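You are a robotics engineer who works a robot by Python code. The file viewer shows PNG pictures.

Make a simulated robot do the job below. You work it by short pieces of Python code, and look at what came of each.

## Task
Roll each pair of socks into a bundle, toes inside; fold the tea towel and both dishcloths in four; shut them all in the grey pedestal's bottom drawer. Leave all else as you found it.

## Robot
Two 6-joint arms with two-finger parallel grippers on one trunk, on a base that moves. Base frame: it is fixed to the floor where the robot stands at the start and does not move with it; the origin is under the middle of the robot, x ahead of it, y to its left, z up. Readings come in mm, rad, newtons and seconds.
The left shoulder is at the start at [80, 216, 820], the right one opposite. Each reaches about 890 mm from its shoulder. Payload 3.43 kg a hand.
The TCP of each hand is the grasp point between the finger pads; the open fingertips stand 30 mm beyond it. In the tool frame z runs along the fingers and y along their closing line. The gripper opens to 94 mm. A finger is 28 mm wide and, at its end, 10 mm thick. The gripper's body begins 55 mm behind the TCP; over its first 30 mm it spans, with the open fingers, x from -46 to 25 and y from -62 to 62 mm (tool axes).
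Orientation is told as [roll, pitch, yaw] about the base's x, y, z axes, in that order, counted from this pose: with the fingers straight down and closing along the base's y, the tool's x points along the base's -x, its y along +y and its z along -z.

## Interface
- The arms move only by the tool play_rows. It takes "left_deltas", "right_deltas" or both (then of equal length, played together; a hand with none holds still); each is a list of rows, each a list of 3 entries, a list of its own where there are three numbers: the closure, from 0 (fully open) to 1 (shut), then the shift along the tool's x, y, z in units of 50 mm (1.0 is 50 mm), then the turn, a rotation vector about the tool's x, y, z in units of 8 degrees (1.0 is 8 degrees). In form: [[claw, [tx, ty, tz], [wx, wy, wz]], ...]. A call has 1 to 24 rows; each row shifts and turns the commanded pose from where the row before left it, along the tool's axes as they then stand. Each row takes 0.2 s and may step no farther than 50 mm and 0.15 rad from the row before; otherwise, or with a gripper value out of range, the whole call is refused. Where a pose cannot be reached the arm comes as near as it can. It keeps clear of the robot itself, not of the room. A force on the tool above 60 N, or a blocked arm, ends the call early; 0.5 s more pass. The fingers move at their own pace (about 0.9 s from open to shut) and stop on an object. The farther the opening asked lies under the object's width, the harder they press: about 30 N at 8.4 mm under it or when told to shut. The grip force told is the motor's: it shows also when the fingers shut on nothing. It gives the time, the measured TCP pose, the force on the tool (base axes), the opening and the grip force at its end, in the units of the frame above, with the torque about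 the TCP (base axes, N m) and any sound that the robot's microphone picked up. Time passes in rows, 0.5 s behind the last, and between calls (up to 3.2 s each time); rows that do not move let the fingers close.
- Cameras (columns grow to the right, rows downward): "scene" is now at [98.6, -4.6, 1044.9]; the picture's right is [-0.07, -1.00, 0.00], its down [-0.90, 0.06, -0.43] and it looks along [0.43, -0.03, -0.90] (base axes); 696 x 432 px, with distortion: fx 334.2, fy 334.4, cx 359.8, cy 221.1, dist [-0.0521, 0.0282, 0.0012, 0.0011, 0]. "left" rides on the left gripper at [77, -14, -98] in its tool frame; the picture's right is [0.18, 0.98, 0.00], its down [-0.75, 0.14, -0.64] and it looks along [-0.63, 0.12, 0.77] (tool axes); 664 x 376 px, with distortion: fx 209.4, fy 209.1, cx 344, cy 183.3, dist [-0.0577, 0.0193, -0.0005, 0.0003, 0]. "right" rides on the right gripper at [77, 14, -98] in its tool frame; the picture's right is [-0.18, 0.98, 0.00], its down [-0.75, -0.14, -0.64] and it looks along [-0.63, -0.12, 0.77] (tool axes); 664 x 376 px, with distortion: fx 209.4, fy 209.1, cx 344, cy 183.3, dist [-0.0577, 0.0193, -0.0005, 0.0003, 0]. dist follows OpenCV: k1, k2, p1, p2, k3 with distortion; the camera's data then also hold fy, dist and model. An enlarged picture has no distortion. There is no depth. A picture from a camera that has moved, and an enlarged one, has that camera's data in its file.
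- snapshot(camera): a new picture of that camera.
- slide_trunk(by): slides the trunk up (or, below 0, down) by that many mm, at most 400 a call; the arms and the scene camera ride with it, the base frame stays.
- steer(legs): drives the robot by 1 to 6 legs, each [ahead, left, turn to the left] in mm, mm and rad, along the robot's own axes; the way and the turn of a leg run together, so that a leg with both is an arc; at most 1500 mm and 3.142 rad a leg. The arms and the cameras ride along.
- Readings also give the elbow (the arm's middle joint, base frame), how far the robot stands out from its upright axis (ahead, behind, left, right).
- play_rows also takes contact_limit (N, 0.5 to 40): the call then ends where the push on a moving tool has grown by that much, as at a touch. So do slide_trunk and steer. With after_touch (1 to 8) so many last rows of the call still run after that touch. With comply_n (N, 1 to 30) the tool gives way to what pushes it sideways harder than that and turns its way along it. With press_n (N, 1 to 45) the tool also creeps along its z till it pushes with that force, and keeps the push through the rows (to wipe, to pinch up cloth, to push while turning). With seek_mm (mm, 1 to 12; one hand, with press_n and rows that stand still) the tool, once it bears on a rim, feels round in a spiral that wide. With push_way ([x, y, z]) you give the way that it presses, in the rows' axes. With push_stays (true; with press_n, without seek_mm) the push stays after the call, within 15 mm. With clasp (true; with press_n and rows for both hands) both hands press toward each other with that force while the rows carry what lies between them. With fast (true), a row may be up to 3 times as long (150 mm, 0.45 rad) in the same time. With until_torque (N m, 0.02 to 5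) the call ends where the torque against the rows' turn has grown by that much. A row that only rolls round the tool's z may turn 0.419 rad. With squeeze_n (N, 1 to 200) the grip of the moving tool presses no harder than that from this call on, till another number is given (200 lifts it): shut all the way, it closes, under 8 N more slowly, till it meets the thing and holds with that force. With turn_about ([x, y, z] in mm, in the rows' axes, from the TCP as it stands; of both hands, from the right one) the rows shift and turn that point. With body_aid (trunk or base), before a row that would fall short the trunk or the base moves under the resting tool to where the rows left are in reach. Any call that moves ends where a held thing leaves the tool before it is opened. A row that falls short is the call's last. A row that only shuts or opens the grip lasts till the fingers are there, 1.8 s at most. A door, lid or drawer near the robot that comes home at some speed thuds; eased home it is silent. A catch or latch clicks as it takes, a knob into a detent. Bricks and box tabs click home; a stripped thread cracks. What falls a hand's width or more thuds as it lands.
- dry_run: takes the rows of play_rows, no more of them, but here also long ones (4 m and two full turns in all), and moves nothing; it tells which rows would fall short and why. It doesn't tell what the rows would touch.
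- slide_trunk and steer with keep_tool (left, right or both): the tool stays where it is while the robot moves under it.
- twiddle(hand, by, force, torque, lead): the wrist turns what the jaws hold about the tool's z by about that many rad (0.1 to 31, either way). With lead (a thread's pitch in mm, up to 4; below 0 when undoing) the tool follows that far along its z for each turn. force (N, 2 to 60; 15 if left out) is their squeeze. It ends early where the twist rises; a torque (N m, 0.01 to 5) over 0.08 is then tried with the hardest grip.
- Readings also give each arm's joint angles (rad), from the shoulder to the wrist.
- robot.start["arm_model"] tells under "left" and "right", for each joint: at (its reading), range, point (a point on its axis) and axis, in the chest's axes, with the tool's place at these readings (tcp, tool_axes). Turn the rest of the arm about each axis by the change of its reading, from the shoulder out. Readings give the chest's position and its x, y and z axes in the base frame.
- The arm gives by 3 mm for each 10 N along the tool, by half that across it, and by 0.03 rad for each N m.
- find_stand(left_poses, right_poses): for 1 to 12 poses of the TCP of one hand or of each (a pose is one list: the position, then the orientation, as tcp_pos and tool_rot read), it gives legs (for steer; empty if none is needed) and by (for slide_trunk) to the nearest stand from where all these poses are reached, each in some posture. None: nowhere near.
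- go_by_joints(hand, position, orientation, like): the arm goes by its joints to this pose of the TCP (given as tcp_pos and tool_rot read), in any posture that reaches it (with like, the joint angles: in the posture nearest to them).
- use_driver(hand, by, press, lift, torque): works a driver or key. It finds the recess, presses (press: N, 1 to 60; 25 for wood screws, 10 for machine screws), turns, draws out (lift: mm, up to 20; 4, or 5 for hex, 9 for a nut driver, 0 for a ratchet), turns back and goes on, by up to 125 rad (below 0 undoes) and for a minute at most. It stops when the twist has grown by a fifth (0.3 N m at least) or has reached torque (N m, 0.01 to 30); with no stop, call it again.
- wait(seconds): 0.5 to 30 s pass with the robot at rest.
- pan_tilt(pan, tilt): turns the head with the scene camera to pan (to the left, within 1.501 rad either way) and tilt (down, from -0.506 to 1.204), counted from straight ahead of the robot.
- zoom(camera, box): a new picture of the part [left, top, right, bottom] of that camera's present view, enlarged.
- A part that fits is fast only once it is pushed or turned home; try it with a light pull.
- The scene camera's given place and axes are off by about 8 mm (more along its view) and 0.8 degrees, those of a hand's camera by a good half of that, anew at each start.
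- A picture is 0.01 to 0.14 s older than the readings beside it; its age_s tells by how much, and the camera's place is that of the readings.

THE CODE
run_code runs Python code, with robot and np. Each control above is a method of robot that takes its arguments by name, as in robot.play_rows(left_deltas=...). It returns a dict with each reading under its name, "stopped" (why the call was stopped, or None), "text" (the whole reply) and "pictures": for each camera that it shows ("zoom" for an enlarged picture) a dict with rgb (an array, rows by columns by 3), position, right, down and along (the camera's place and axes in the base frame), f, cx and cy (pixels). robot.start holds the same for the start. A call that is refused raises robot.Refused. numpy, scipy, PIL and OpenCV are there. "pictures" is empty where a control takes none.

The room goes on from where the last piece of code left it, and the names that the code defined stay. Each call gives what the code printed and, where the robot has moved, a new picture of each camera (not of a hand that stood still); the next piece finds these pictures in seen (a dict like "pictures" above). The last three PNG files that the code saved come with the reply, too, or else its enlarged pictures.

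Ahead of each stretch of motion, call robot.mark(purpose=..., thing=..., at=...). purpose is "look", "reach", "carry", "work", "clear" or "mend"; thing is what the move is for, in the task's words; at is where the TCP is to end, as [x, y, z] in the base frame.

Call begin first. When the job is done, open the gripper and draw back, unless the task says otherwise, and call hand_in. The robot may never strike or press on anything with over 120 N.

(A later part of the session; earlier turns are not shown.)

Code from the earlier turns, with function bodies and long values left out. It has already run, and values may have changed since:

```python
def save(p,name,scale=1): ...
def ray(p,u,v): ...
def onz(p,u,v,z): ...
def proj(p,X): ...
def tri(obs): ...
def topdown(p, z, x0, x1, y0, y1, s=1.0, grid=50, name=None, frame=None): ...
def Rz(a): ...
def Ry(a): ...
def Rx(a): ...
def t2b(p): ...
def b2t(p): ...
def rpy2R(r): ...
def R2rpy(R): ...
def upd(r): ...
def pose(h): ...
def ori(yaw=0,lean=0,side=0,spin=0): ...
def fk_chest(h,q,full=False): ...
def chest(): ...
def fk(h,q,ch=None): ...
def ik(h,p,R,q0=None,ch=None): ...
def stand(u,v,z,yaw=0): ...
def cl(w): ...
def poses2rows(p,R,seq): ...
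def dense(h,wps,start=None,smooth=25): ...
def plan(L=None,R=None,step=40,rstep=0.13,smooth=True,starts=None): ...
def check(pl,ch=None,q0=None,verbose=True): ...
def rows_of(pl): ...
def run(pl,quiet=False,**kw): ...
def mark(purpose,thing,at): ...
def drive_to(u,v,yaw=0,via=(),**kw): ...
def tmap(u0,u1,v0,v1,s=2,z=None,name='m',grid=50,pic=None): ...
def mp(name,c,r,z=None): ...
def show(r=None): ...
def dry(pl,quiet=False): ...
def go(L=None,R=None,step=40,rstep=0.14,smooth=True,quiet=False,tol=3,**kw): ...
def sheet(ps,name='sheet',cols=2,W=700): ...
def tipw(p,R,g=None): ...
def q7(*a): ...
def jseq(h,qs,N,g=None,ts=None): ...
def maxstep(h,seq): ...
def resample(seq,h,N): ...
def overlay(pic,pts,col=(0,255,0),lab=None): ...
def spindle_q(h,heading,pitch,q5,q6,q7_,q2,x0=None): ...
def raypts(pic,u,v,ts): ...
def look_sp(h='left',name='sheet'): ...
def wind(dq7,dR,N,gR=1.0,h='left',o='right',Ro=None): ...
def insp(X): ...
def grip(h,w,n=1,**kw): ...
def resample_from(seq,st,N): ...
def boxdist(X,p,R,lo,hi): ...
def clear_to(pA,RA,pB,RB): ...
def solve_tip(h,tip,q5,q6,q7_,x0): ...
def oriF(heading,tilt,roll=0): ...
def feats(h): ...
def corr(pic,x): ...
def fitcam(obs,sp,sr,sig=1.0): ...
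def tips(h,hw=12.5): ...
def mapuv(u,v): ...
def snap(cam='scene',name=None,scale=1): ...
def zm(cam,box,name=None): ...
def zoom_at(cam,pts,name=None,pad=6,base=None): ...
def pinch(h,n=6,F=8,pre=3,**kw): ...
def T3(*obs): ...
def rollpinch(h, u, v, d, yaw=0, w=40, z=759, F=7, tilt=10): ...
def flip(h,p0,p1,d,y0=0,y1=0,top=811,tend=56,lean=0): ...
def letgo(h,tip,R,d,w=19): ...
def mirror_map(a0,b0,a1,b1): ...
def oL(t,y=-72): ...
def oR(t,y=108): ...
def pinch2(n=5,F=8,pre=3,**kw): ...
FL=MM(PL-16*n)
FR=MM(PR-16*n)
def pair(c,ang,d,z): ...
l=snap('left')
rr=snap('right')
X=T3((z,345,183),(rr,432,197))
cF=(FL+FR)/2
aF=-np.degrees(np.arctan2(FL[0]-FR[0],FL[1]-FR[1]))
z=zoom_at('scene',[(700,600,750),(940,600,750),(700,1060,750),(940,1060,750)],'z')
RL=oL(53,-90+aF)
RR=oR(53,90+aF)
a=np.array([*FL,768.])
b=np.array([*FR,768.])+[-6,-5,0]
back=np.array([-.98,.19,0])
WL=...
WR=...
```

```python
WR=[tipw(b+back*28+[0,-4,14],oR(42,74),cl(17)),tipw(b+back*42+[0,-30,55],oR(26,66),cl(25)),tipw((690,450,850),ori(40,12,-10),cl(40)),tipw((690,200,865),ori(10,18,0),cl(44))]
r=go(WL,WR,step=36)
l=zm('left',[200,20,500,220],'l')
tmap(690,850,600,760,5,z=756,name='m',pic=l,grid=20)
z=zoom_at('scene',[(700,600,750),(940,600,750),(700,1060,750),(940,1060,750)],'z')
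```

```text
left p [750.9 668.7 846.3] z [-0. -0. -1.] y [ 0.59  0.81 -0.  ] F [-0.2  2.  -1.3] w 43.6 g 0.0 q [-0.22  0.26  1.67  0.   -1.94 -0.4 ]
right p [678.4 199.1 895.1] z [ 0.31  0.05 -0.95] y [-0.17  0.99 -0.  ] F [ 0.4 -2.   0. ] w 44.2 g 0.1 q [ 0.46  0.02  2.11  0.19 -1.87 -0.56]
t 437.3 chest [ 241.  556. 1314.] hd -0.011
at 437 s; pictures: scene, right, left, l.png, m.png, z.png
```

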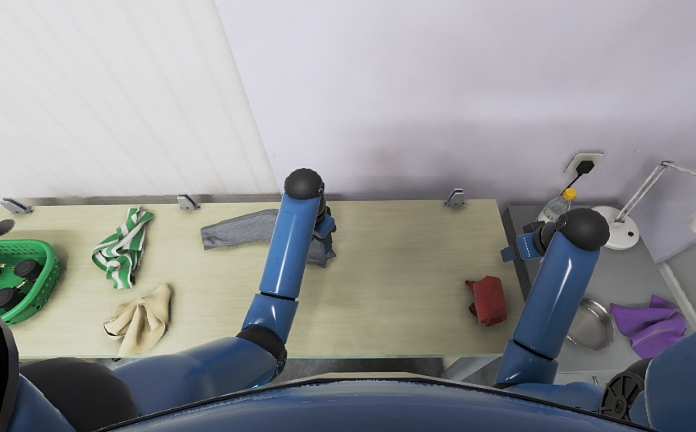

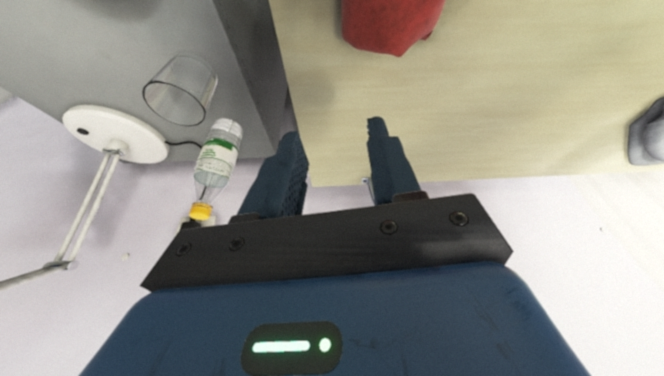

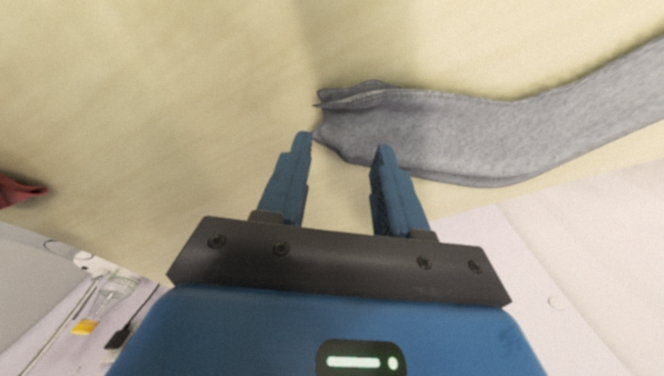

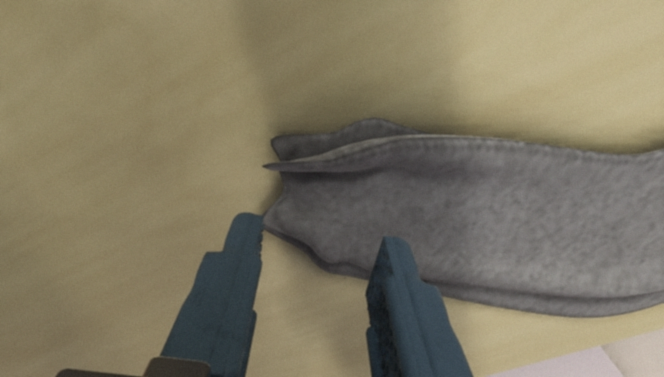

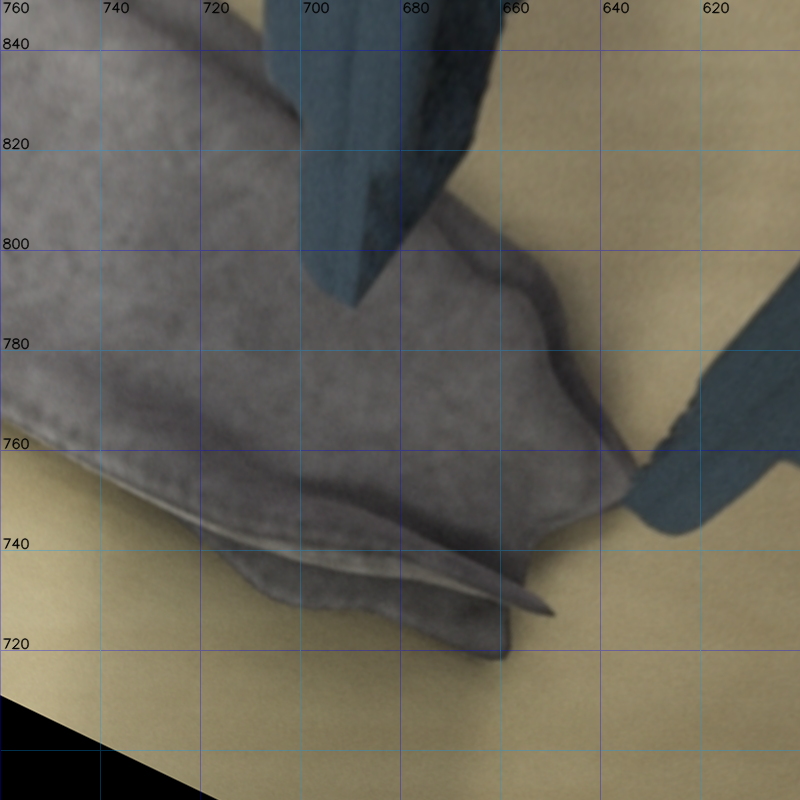

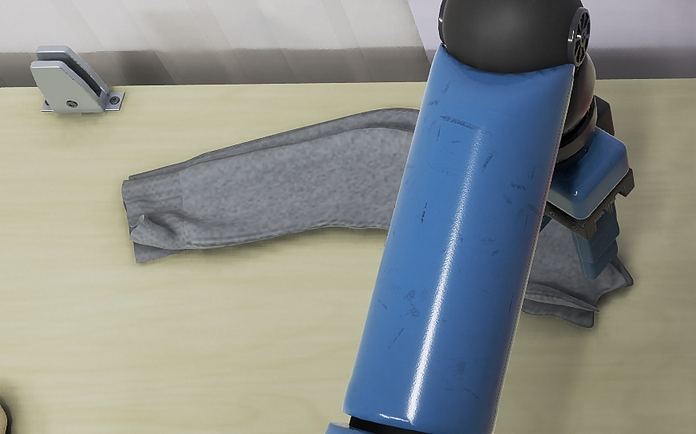

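```python
R=ori(-36,0,6)
r=go(L=[tipw((749,661,785),R,cl(43)),tipw((749,661,756.5),R,cl(43))],step=18,quiet=True)
mark('work','grey socks',(747,658,785))
ok=pinch('left',n=5,F=8,pre=3)
l=zm('left',[220,20,500,200],'l')
```

```text
pinch left [749.6 658.3 783. ] w 8.5 g 4.0 F [-0.4  3.1  8.5]
at 447 s; pictures: scene, left, l.png
```

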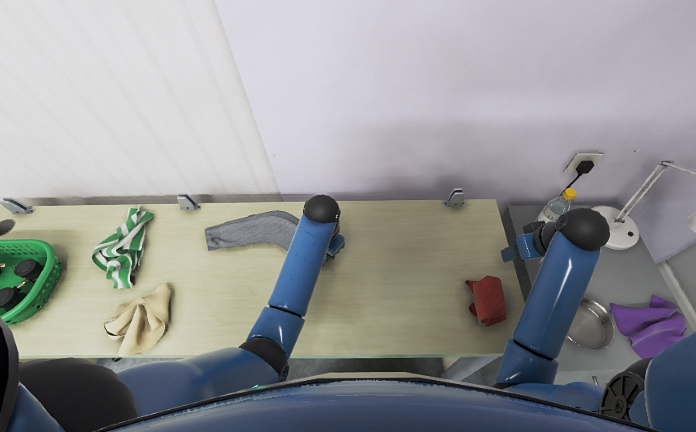

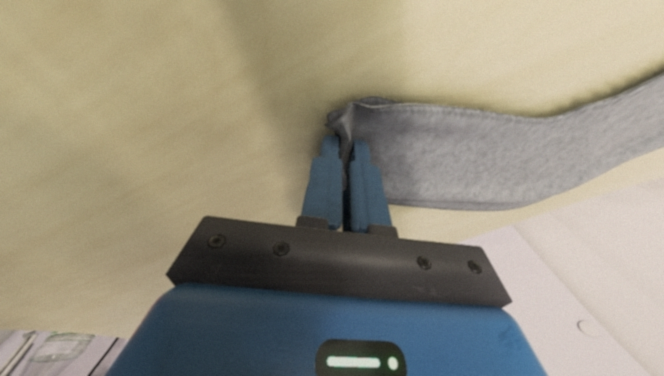

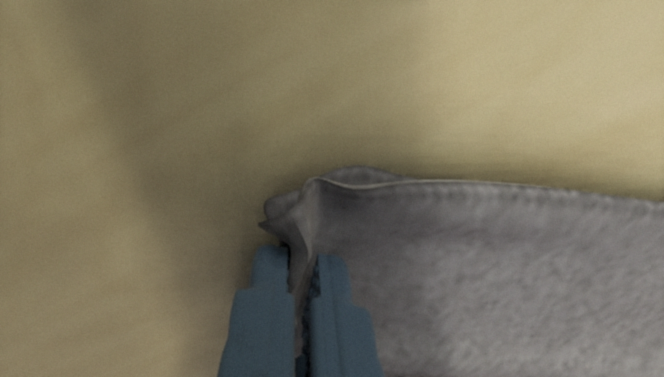

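```python
mark('carry','grey socks',(660,425,820))
W=[tipw((741,652,772),ori(-36,0,0)),tipw((698,612,783),ori(-38,0,-8)),tipw((660,525,786),ori(-32,0,-12)),tipw((656,415,790),ori(-25,0,-15))]
r=go(L=W,step=24)
z=zoom_at('scene',[(600,380,750),(870,380,750),(600,820,750),(870,820,750)],'z')
tmap(590,870,370,830,2.6,name='m',pic=z,grid=50)
l=zm('left',[220,0,664,260],'l')
```

```text
left p [659.  421.1 815.1] z [-0.12 -0.23 -0.97] y [ 0.41  0.88 -0.26] F [-2.4  3.   1.8] w 4.0 g 27.0 q [-0.69  0.33  1.46  0.26 -1.72  0.3 ]
right p [678.7 197.7 894.6] z [ 0.31  0.05 -0.95] y [-0.17  0.99 -0.  ] F [-1.3 -1.7  0.5] w 44.2 g 0.1 q [ 0.46  0.02  2.11  0.19 -1.87 -0.56]
t 450.1 chest [ 241.  555. 1314.] hd -0.011
at 450 s; pictures: scene, left, z.png, m.png, l.png
```

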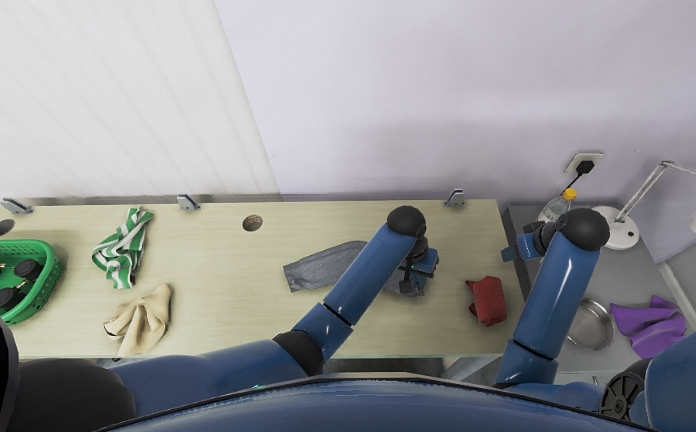

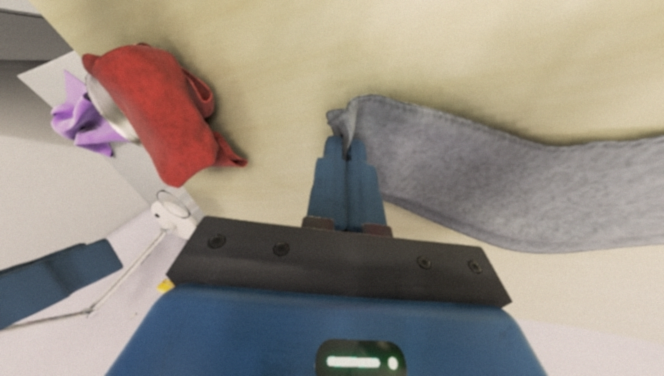

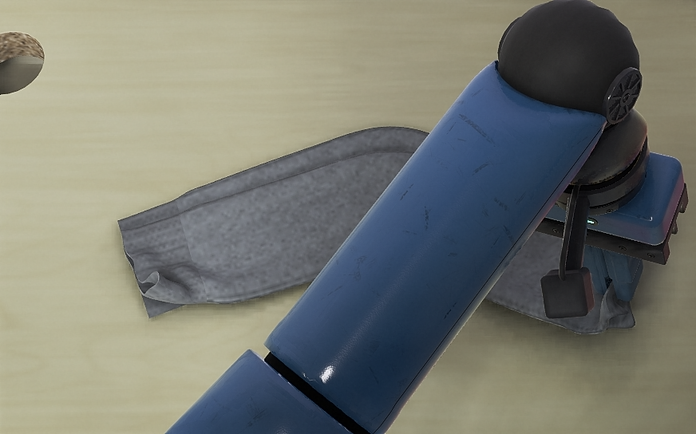

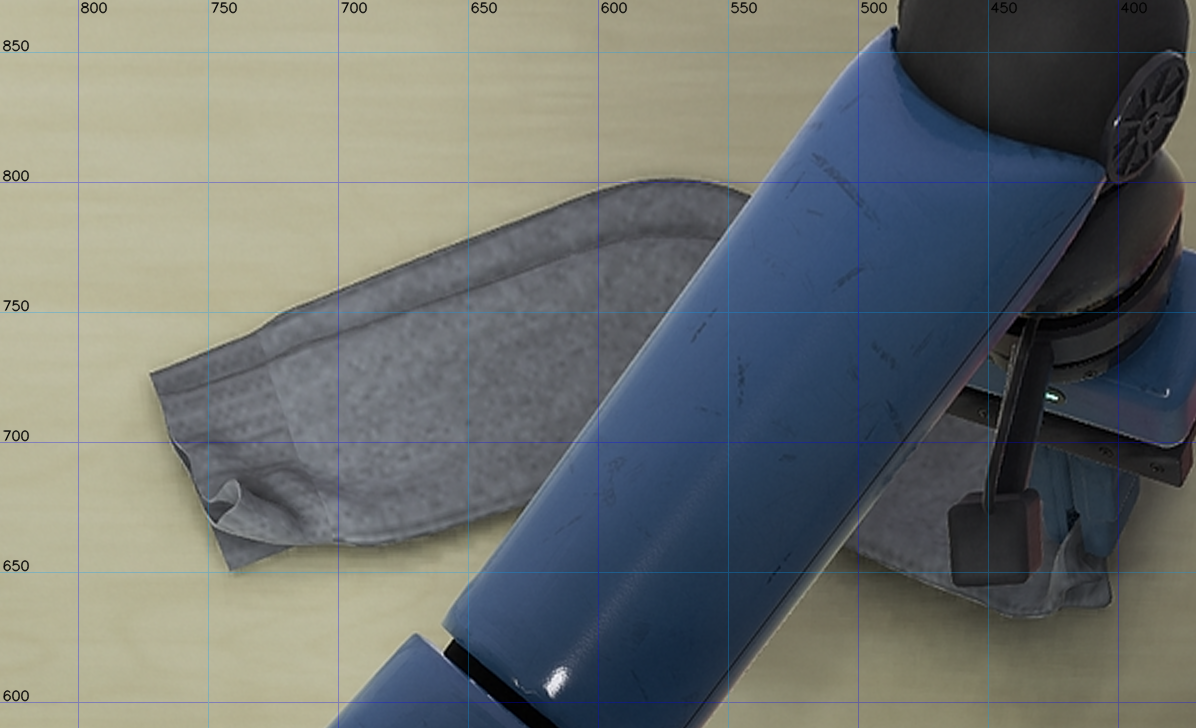

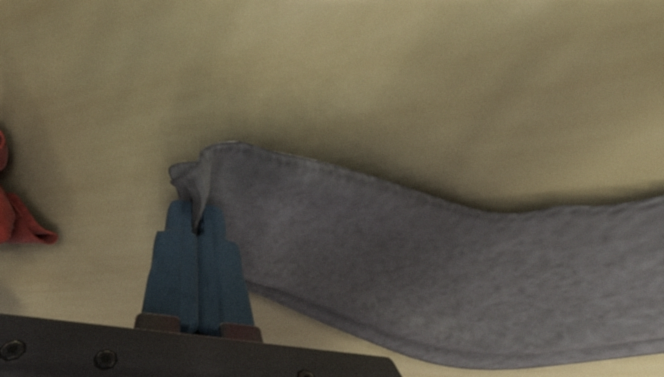

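```python
mark('work','grey socks',(703,491,790))
W=[tipw((662,424,795),ori(-28,0,-28)),tipw((675,446,793),ori(-30,0,-44)),tipw((690,470,773),ori(-30,0,-56))]
r=go(L=W,step=16)
z=zoom_at('scene',[(610,390,750),(790,390,750),(610,560,750),(790,560,750)],'z')
tmap(610,790,390,570,5,z=765,name='m',pic=z,grid=20)
l=zm('left',[240,10,480,190],'l')
```

```text
left p [702.4 493.  790.5] z [-0.41 -0.72 -0.55] y [ 0.28  0.48 -0.83] F [-1.6  0.9 -1. ] w 3.8 g 26.3 q [-0.26  0.4   1.    0.95 -1.68 -0.28]
right p [678.6 198.2 894.8] z [ 0.31  0.05 -0.95] y [-0.17  0.99 -0.  ] F [-0.6 -1.2  1.7] w 44.2 g 0.0 q [ 0.46  0.02  2.11  0.19 -1.87 -0.56]
t 452.3 chest [ 241.  556. 1314.] hd -0.011
at 453 s; pictures: scene, left, z.png, m.png, l.png
```

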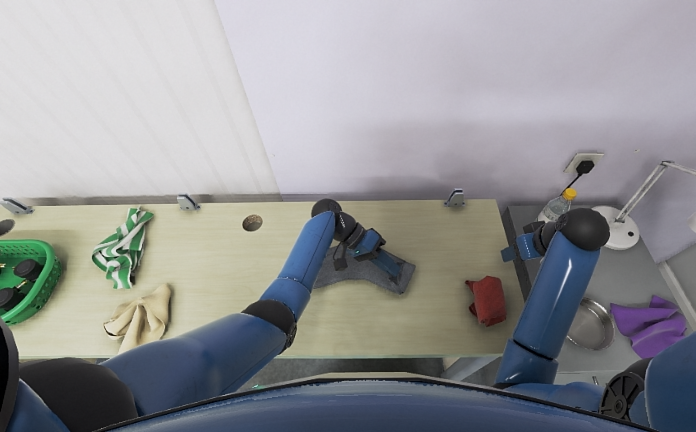

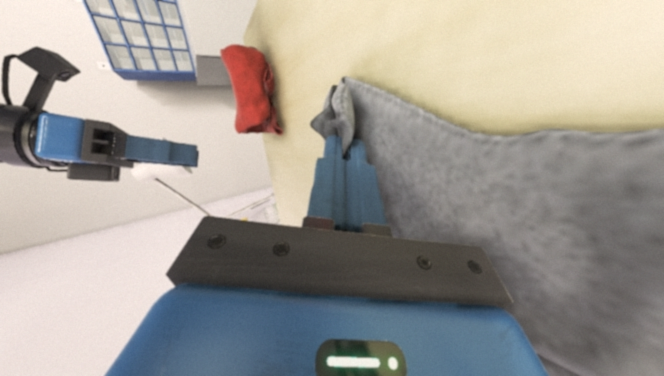

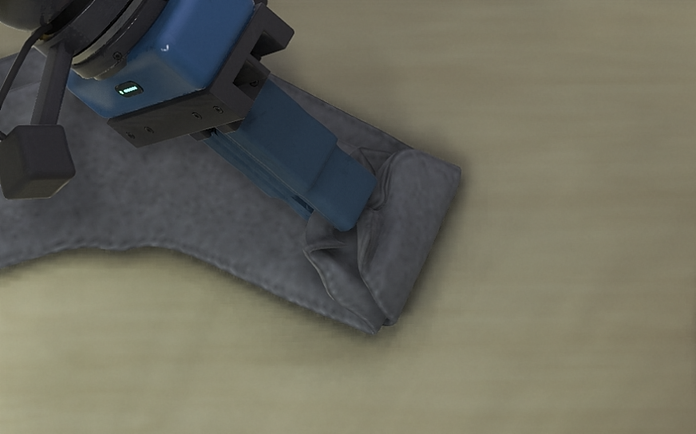

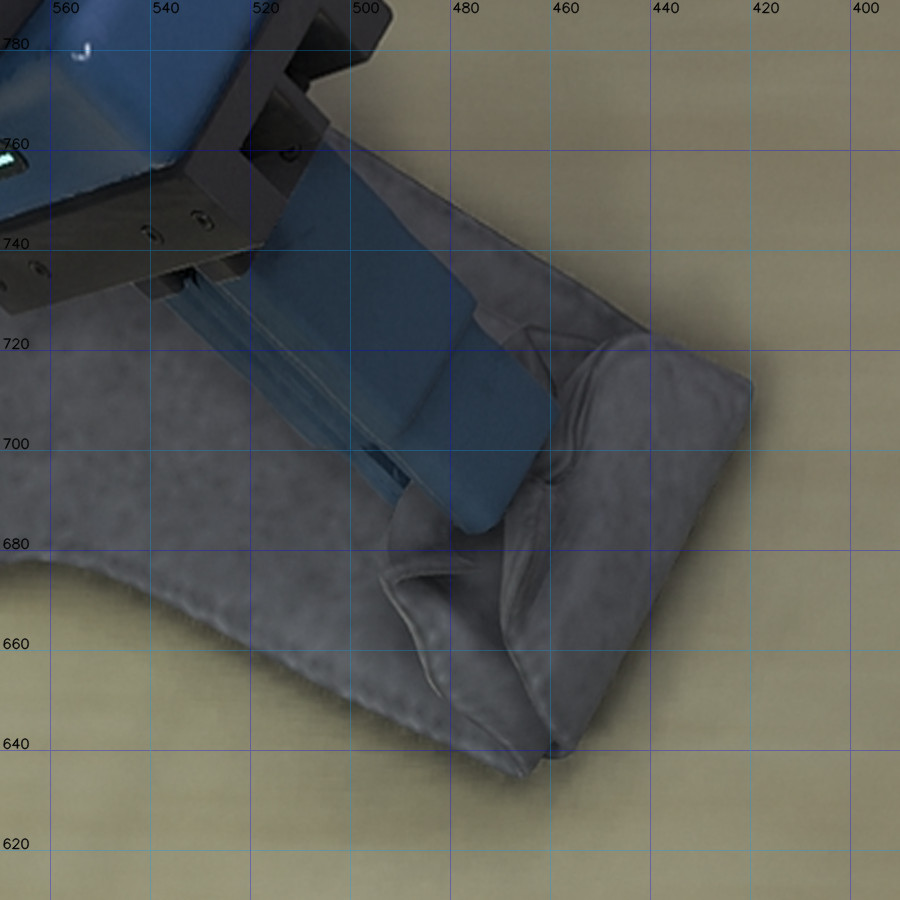

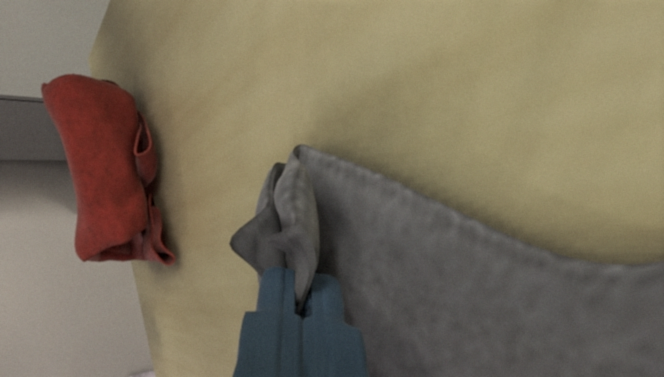

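```python
def dirv(yaw): return np.array([-np.sin(np.radians(yaw)),np.cos(np.radians(yaw)),0.])
def letgo2(h,tip,R,dv,w=19):
    tip=np.array(tip,float); K=h[0].upper()
    go(**{K:[tipw(tip+[0,0,1],R,cl(w-5)),tipw(tip+[0,0,2],R,cl(w)),tipw(tip+2*dv+[0,0,3],R,cl(w))]},step=10,quiet=True,smooth=False)
R=ori(-30,0,-56); dv=dirv(-30); t1=np.array([694,477,770.])
r=go(L=[tipw(t1,R)],step=8,quiet=True)
mark('reach','grey socks',(684,455,845))
letgo2('left',t1,R,dv,w=17)
r=go(L=[tipw(t1+dv*28+[0,0,12],ori(-30,0,-52),cl(17)),tipw(t1+dv*18+[0,0,48],ori(-30,0,-28),cl(30)),tipw((684,455,812),ori(-28,0,0),cl(38))],step=22)
l=zm('left',[200,0,560,220],'l')
tmap(610,810,390,600,4,z=760,name='m',pic=l,grid=20)
```

```text
left p [683.2 454.3 842.4] z [ 0.01  0.   -1.  ] y [0.47 0.88 0.  ] F [ 1.6  1.3 -0.6] w 37.8 g 0.1 q [-0.71  0.37  1.51 -0.01 -1.87  0.24]
right p [678.3 197.6 894.7] z [ 0.31  0.05 -0.95] y [-0.17  0.99 -0.  ] F [-0.2 -1.7  1.7] w 44.2 g 0.0 q [ 0.46  0.02  2.11  0.19 -1.87 -0.56]
t 456.6 chest [ 241.  555. 1314.] hd -0.011
at 457 s; pictures: scene, left, l.png, m.png
```

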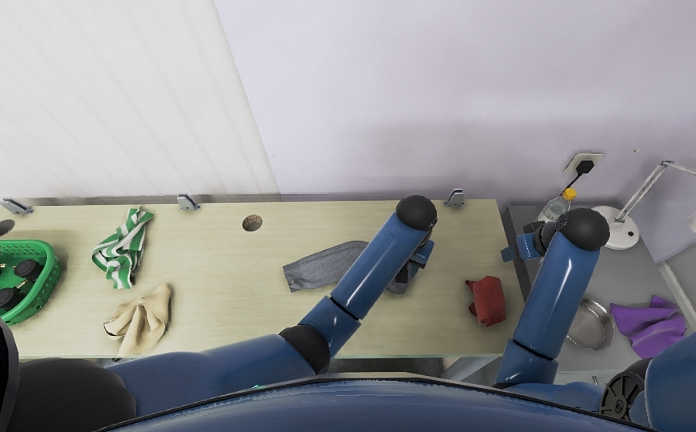

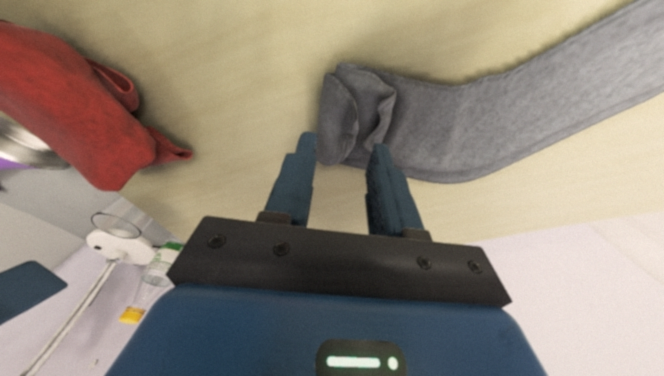

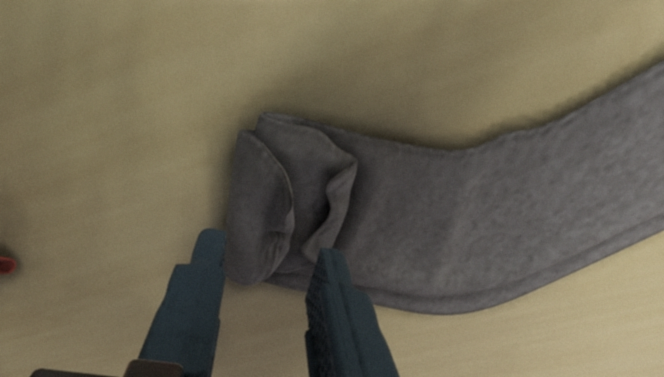

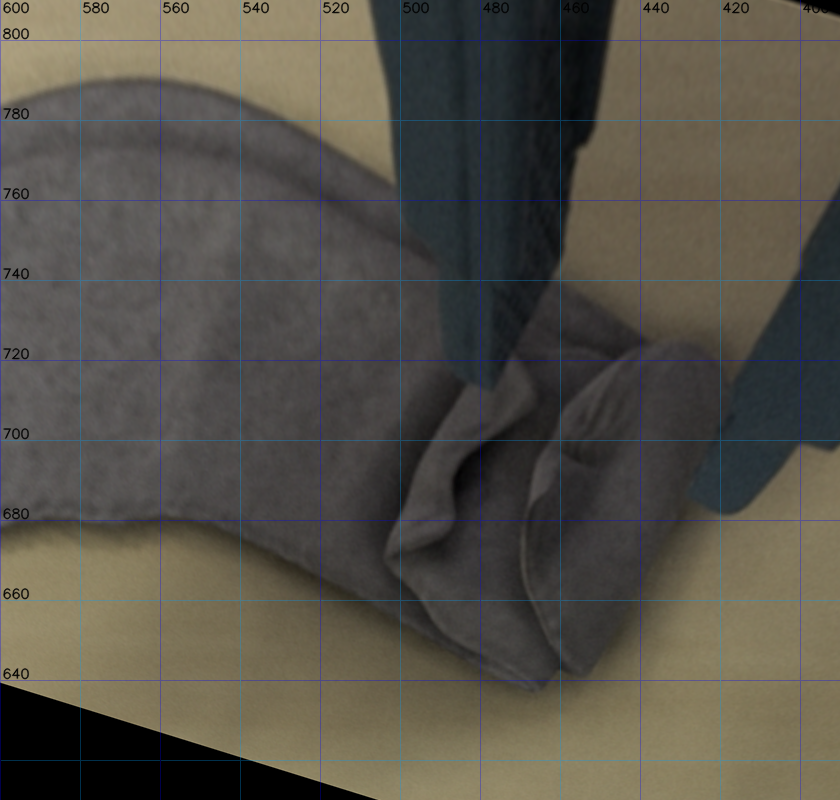

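```python
dv=dirv(-28); e0=np.array([678,436,0.]); R=ori(-28,0,11); c=e0+14*dv
r=go(L=[tipw(c+[0,0,790],R,cl(44)),tipw(c+[0,0,759],R,cl(44))],step=18,quiet=True)
mark('work','grey socks',(722,528,795))
ok=pinch('left',n=5,F=7,pre=3)
l0=zm('left',[220,20,500,200])
if ok:
    r=flip('left',c+[0,0,757],c+74*dv+[0,0,777],+1,-28,-29,top=798)
z=zoom_at('scene',[(630,420,750),(810,420,750),(630,600,750),(810,600,750)],'z')
tmap(630,810,420,600,5,z=768,name='m',pic=z,grid=20)
sheet([l0,zm('left',[220,10,500,190])],'l')
```

```text
pinch left [683.3 445.3 784.8] w 6.6 g 19.8 F [0.5 1.2 7.8] 
left p [731.4 535.1 791.5] z [-0.41 -0.72 -0.56] y [ 0.27  0.49 -0.83] F [-2.2  1.2  0.3] w 6.5 g 19.6 q [-0.17  0.47  0.9   0.91 -1.73 -0.35]
right p [678.2 198.  894.9] z [ 0.31  0.05 -0.95] y [-0.17  0.99 -0.  ] F [ 0.  -0.5  0.6] w 44.2 g 0.0 q [ 0.46  0.02  2.11  0.19 -1.87 -0.56]
t 463.5 chest [ 241.  555. 1314.] hd -0.011
cell 664 377 [(664, 377), (664, 377)]
at 464 s; pictures: scene, left, z.png, m.png, l.png
```

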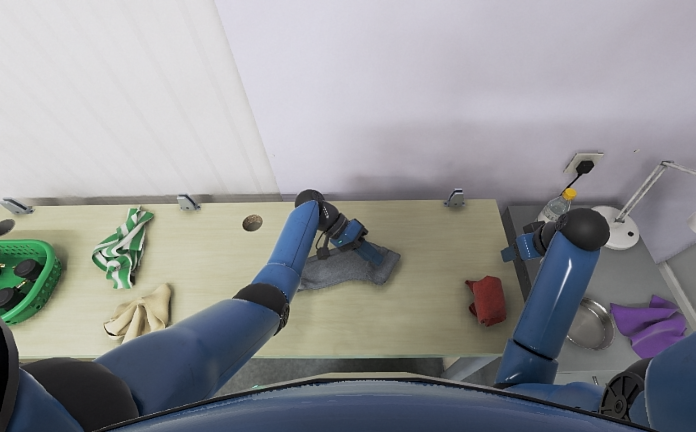

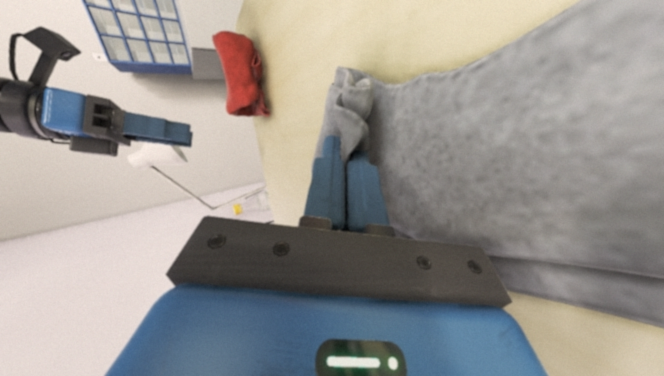

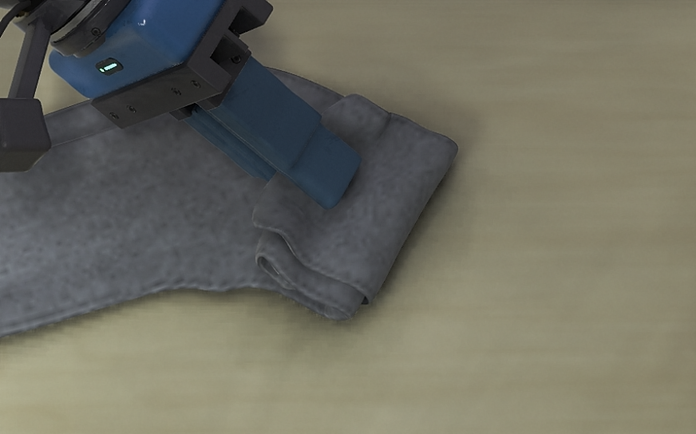

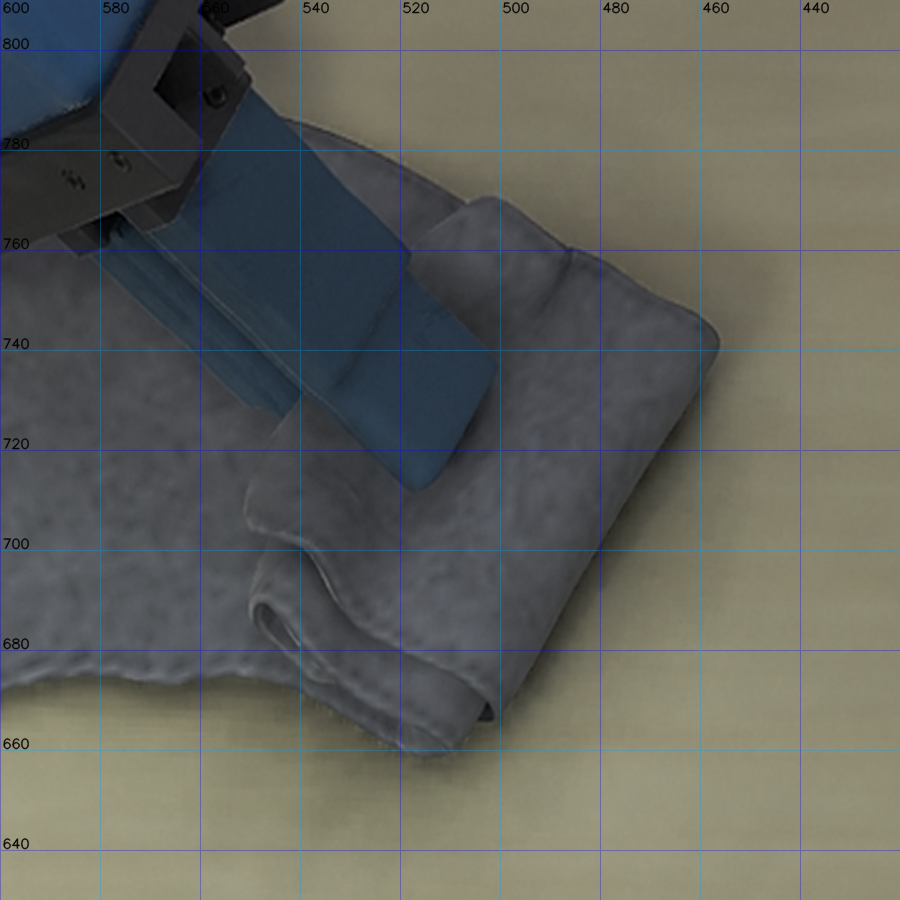

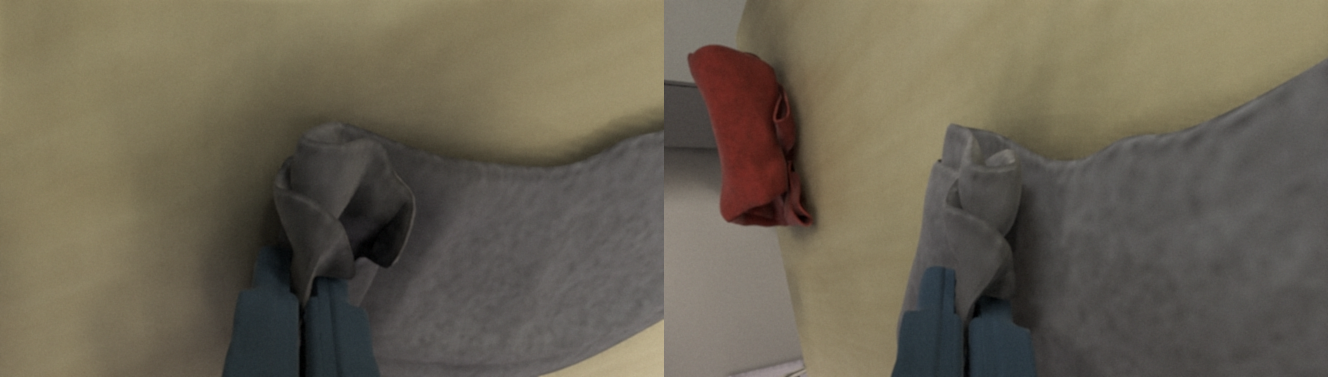

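```python
R=ori(-29,0,-56); dv=dirv(-29); t1=c+74*dirv(-28)+[0,0,777]
mark('reach','grey socks',(708,495,845))
r=go(L=[tipw(t1+3*dv+[0,0,-3],R)],step=8,quiet=True); t1=t1+3*dv+[0,0,-3]
letgo2('left',t1,R,dv,w=18)
r=go(L=[tipw(t1+dv*30+[0,0,12],ori(-29,0,-52),cl(18)),tipw(t1+dv*20+[0,0,48],ori(-29,0,-28),cl(30)),tipw((708,496,814),ori(-28,0,0),cl(42))],step=22)
l=zm('left',[200,0,560,220],'l')
tmap(630,820,430,640,4,z=762,name='m',pic=l,grid=20)
```

```text
left p [708.1 494.8 844.7] z [ 0.  0. -1.] y [0.47 0.89 0.  ] F [-1.6 -0.7  2. ] w 42.4 g 0.1 q [-0.61  0.35  1.53 -0.   -1.88  0.14]
right p [678.3 197.6 894.7] z [ 0.31  0.05 -0.95] y [-0.17  0.99 -0.  ] F [-0.8 -1.4  0.4] w 44.2 g 0.0 q [ 0.46  0.02  2.11  0.19 -1.87 -0.56]
t 467.0 chest [ 241.  555. 1314.] hd -0.011
at 467 s; pictures: scene, left, l.png, m.png
```

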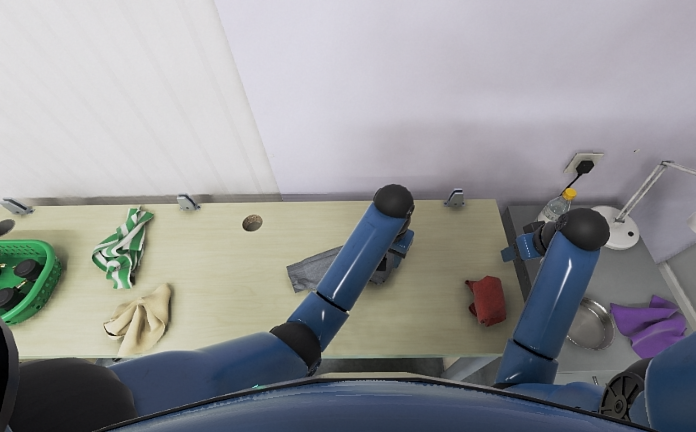

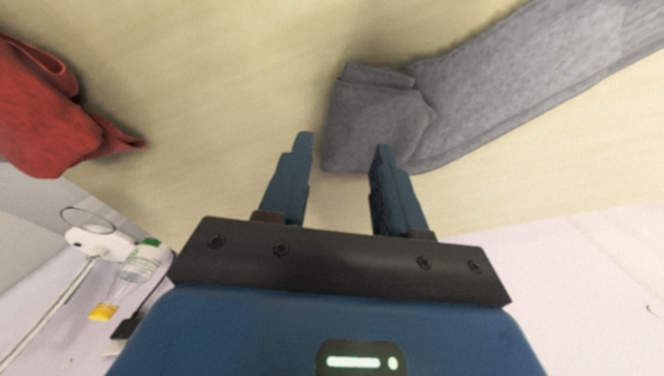

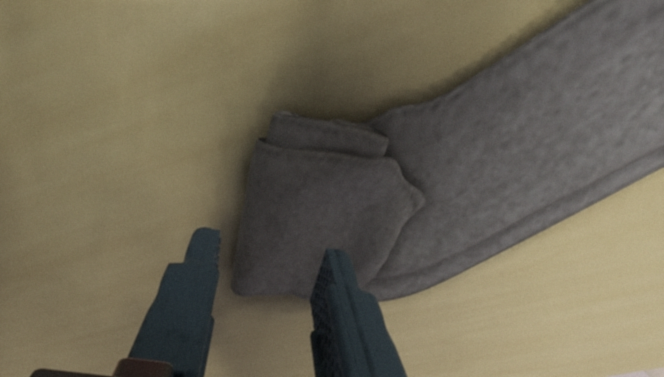

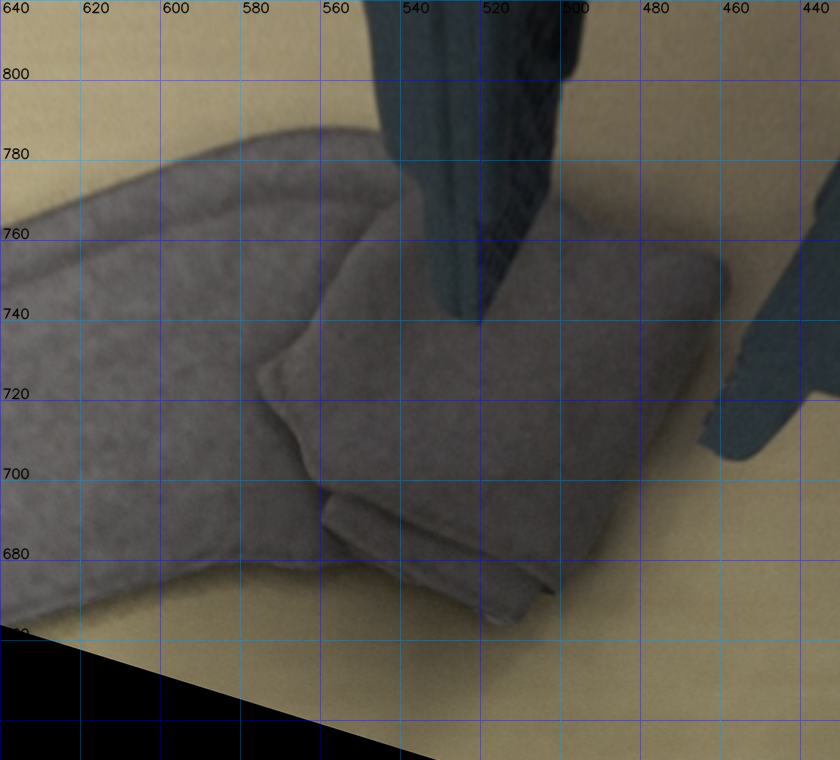

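```python
dv=dirv(-28); e0=np.array([708,481,0.]); R=ori(-28,0,13); c=e0+13*dv
r=go(L=[tipw(c+[0,0,792],R,cl(42)),tipw(c+[0,0,760],R,cl(42))],step=18,quiet=True)
mark('work','grey socks',(715,620,797))
ok=pinch('left',n=5,F=7,pre=3)
l0=zm('left',[220,20,500,200])
t1=np.array([722,596,780.])
if ok:
    r=flip('left',c+[0,0,758],t1,+1,-28,15,top=806)
z=zoom_at('scene',[(630,500,750),(810,500,750),(630,680,750),(810,680,750)],'z')
tmap(630,810,500,680,5,z=770,name='m',pic=z,grid=20)
sheet([l0,zm('left',[220,10,500,190])],'l')
```

```text
pinch left [712.  488.4 787.7] w 8.4 g 23.9 F [0.7 3.7 7.8] 
left p [715.  619.9 793. ] z [ 0.21 -0.8  -0.56] y [-0.15  0.54 -0.83] F [-1.2  1.3 -0.9] w 7.5 g 22.1 q [ 0.05 -0.01  1.56  0.96 -1.38  0.12]
right p [678.2 198.1 895. ] z [ 0.31  0.05 -0.95] y [-0.17  0.99 -0.  ] F [-0.3 -1.9  0.1] w 44.2 g 0.1 q [ 0.46  0.02  2.11  0.19 -1.87 -0.56]
t 474.4 chest [ 241.  556. 1314.] hd -0.011
cell 664 377 [(664, 377), (664, 377)]
at 475 s; pictures: scene, left, z.png, m.png, l.png
```

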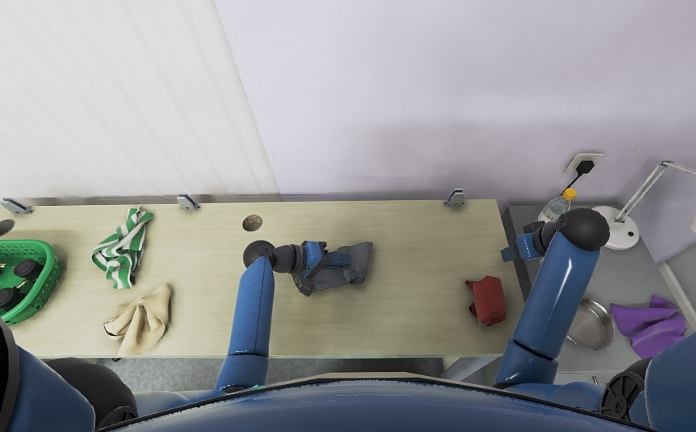

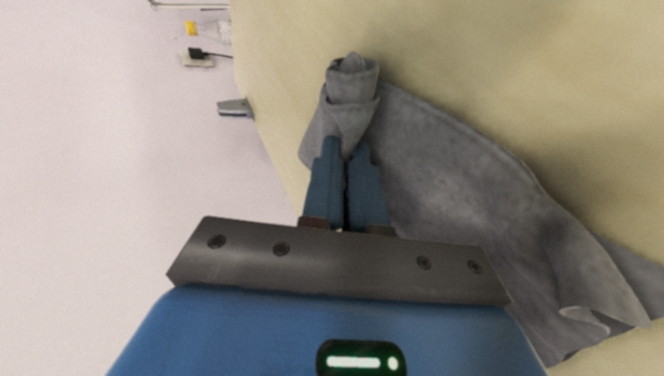

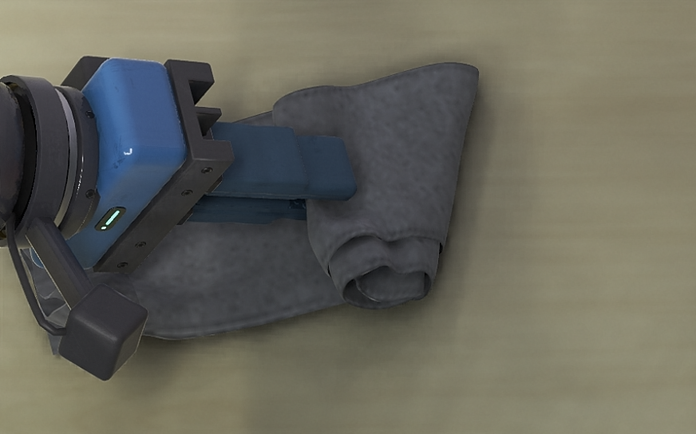

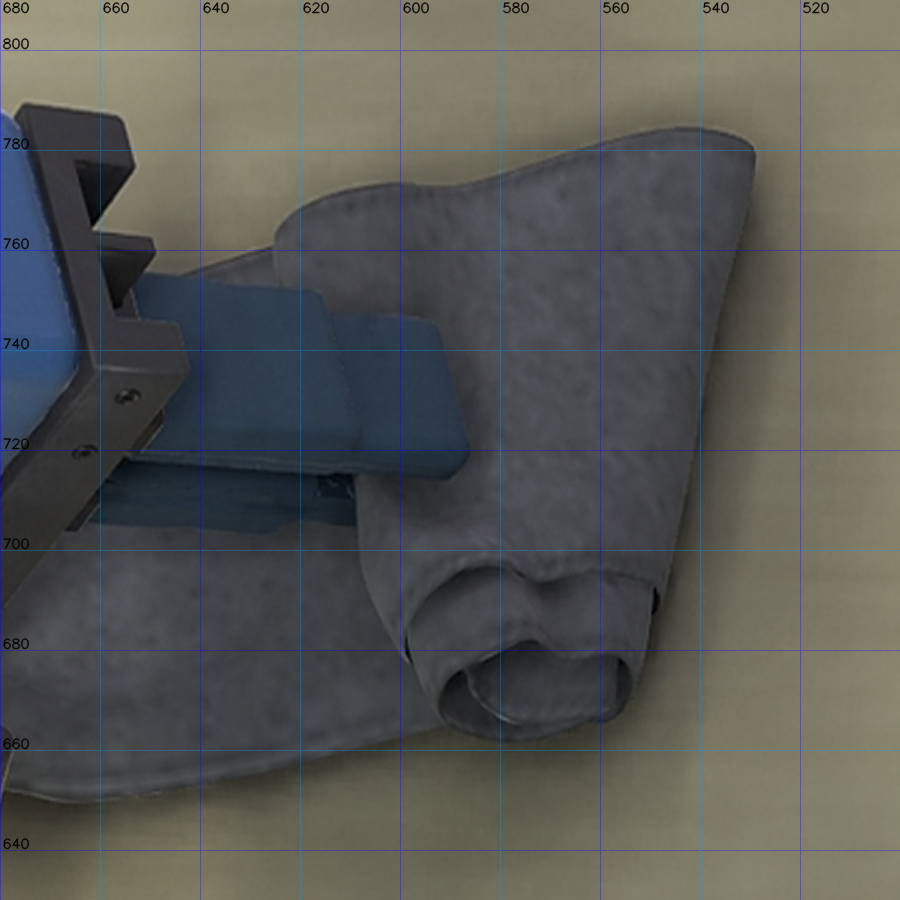

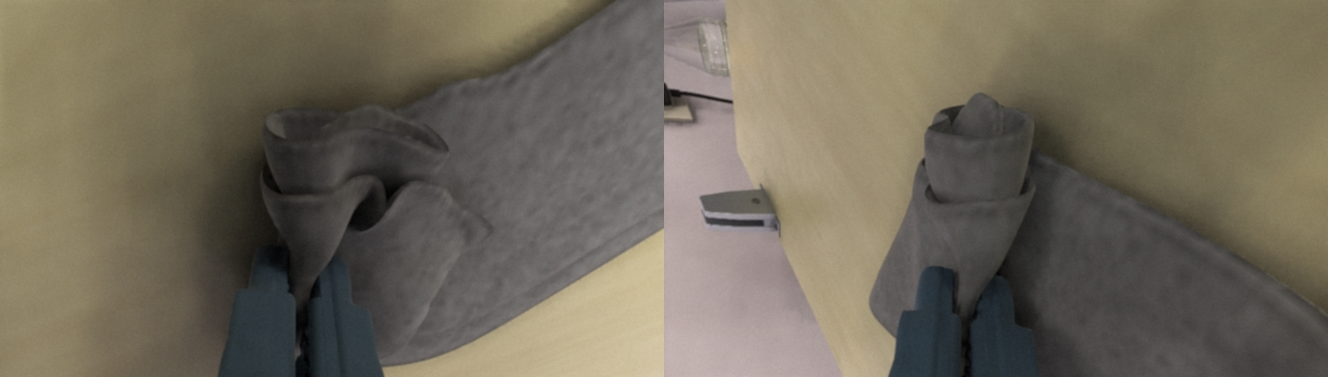

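```python
R=ori(15,0,-56); dv=dirv(15)
mark('reach','grey socks',(724,556,850))
letgo2('left',t1,R,dv,w=20)
r=go(L=[tipw(t1+dv*28+[0,0,12],ori(15,0,-52),cl(20)),tipw(t1+dv*16+[0,0,48],ori(6,0,-28),cl(32)),tipw((724,558,820),ori(-6,0,0),cl(44))],step=22)
l=zm('left',[200,0,600,240],'l')
tmap(620,820,500,780,4,z=762,name='m',pic=l,grid=20)
```

```text
left p [724.2 558.3 850.6] z [-0.  0. -1.] y [0.1  0.99 0.  ] F [0.9 0.9 0.1] w 43.6 g 0.0 q [-0.48  0.31  1.62 -0.   -1.93  0.39]
right p [678.5 198.  894.8] z [ 0.31  0.05 -0.95] y [-0.17  0.99 -0.  ] F [-0.3 -0.8  0.9] w 44.2 g 0.1 q [ 0.46  0.02  2.11  0.19 -1.87 -0.56]
t 478.7 chest [ 241.  556. 1314.] hd -0.011
at 479 s; pictures: scene, left, l.png, m.png
```

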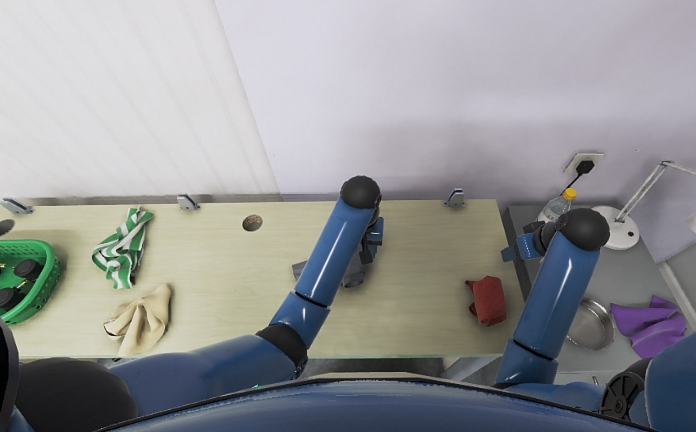

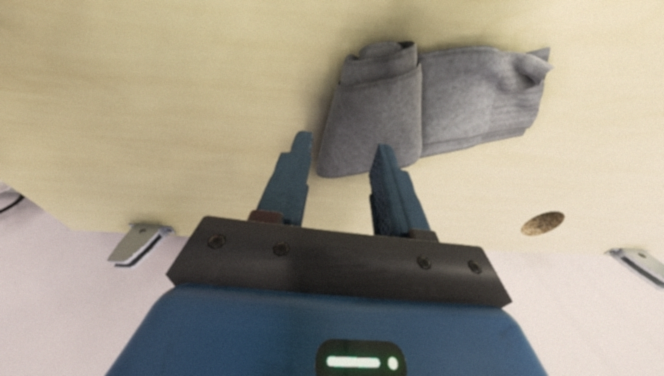

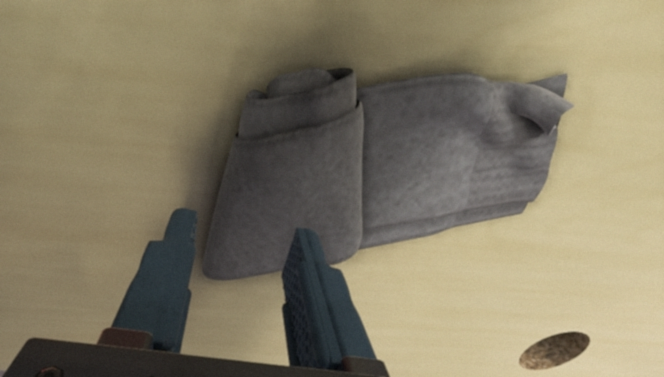

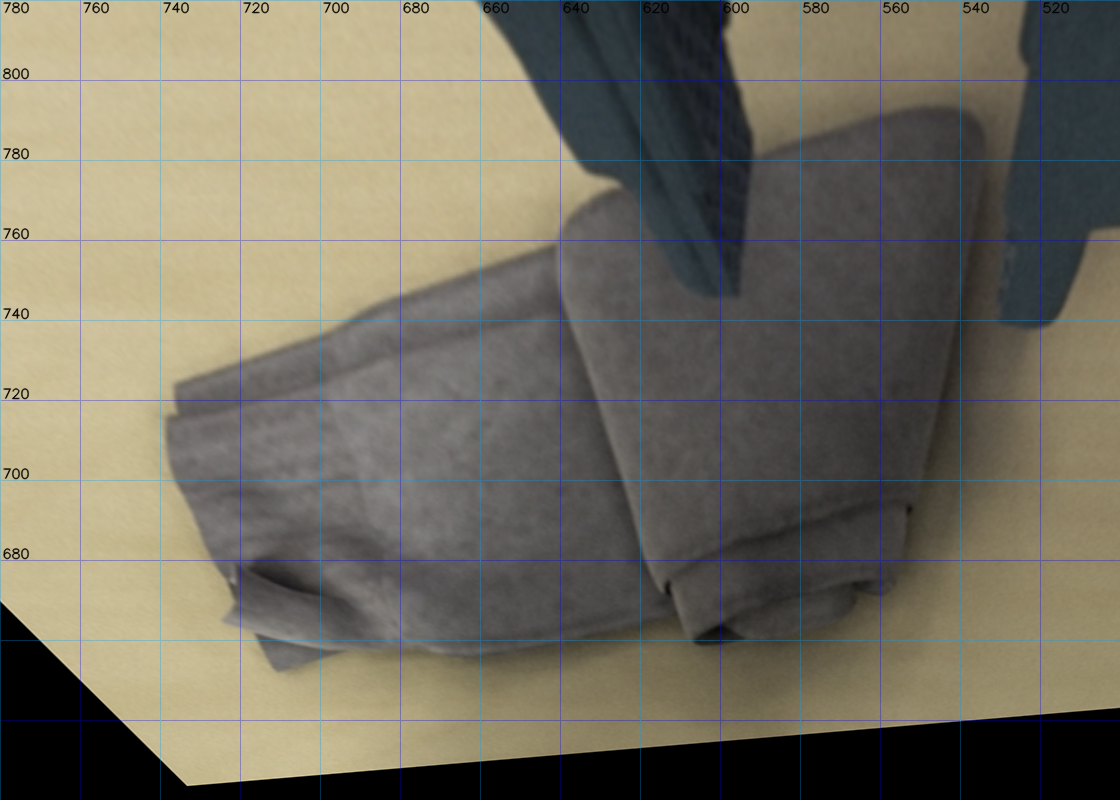

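```python
dv=dirv(-8); e0=np.array([732,544,0.]); R=ori(-8,0,14); c=e0+16*dv
r=go(L=[tipw(c+[0,0,797],R,cl(48)),tipw(c+[0,0,762],R,cl(48))],step=18,quiet=True)
mark('work','grey socks',(706,672,800))
ok=pinch('left',n=5,F=6,pre=3)
l0=zm('left',[220,20,500,200])
t1=np.array([713,648,783.])
if ok:
    r=flip('left',c+[0,0,760],t1,+1,-8,20,top=806)
z=zoom_at('scene',[(630,560,750),(810,560,750),(630,740,750),(810,740,750)],'z')
tmap(630,810,560,740,5,z=773,name='m',pic=z,grid=20)
sheet([l0,zm('left',[220,10,500,190])],'l')
```

```text
pinch left [734.4 553.2 787.5] w 7.6 g 19.1 F [1.  1.5 7.6] 
left p [702.8 671.5 795.5] z [ 0.29 -0.78 -0.56] y [-0.2   0.52 -0.83] F [-2.8  2.   3.9] w 7.0 g 17.4 q [ 0.2  -0.08  1.64  0.97 -1.43  0.09]
right p [678.6 198.4 894.8] z [ 0.31  0.05 -0.95] y [-0.17  0.99 -0.  ] F [-0.5  1.6  0.6] w 44.2 g 0.1 q [ 0.46  0.02  2.11  0.19 -1.87 -0.56]
t 486.4 chest [ 241.  555. 1314.] hd -0.011
cell 664 377 [(664, 377), (664, 377)]
at 486 s; pictures: scene, left, z.png, m.png, l.png
```

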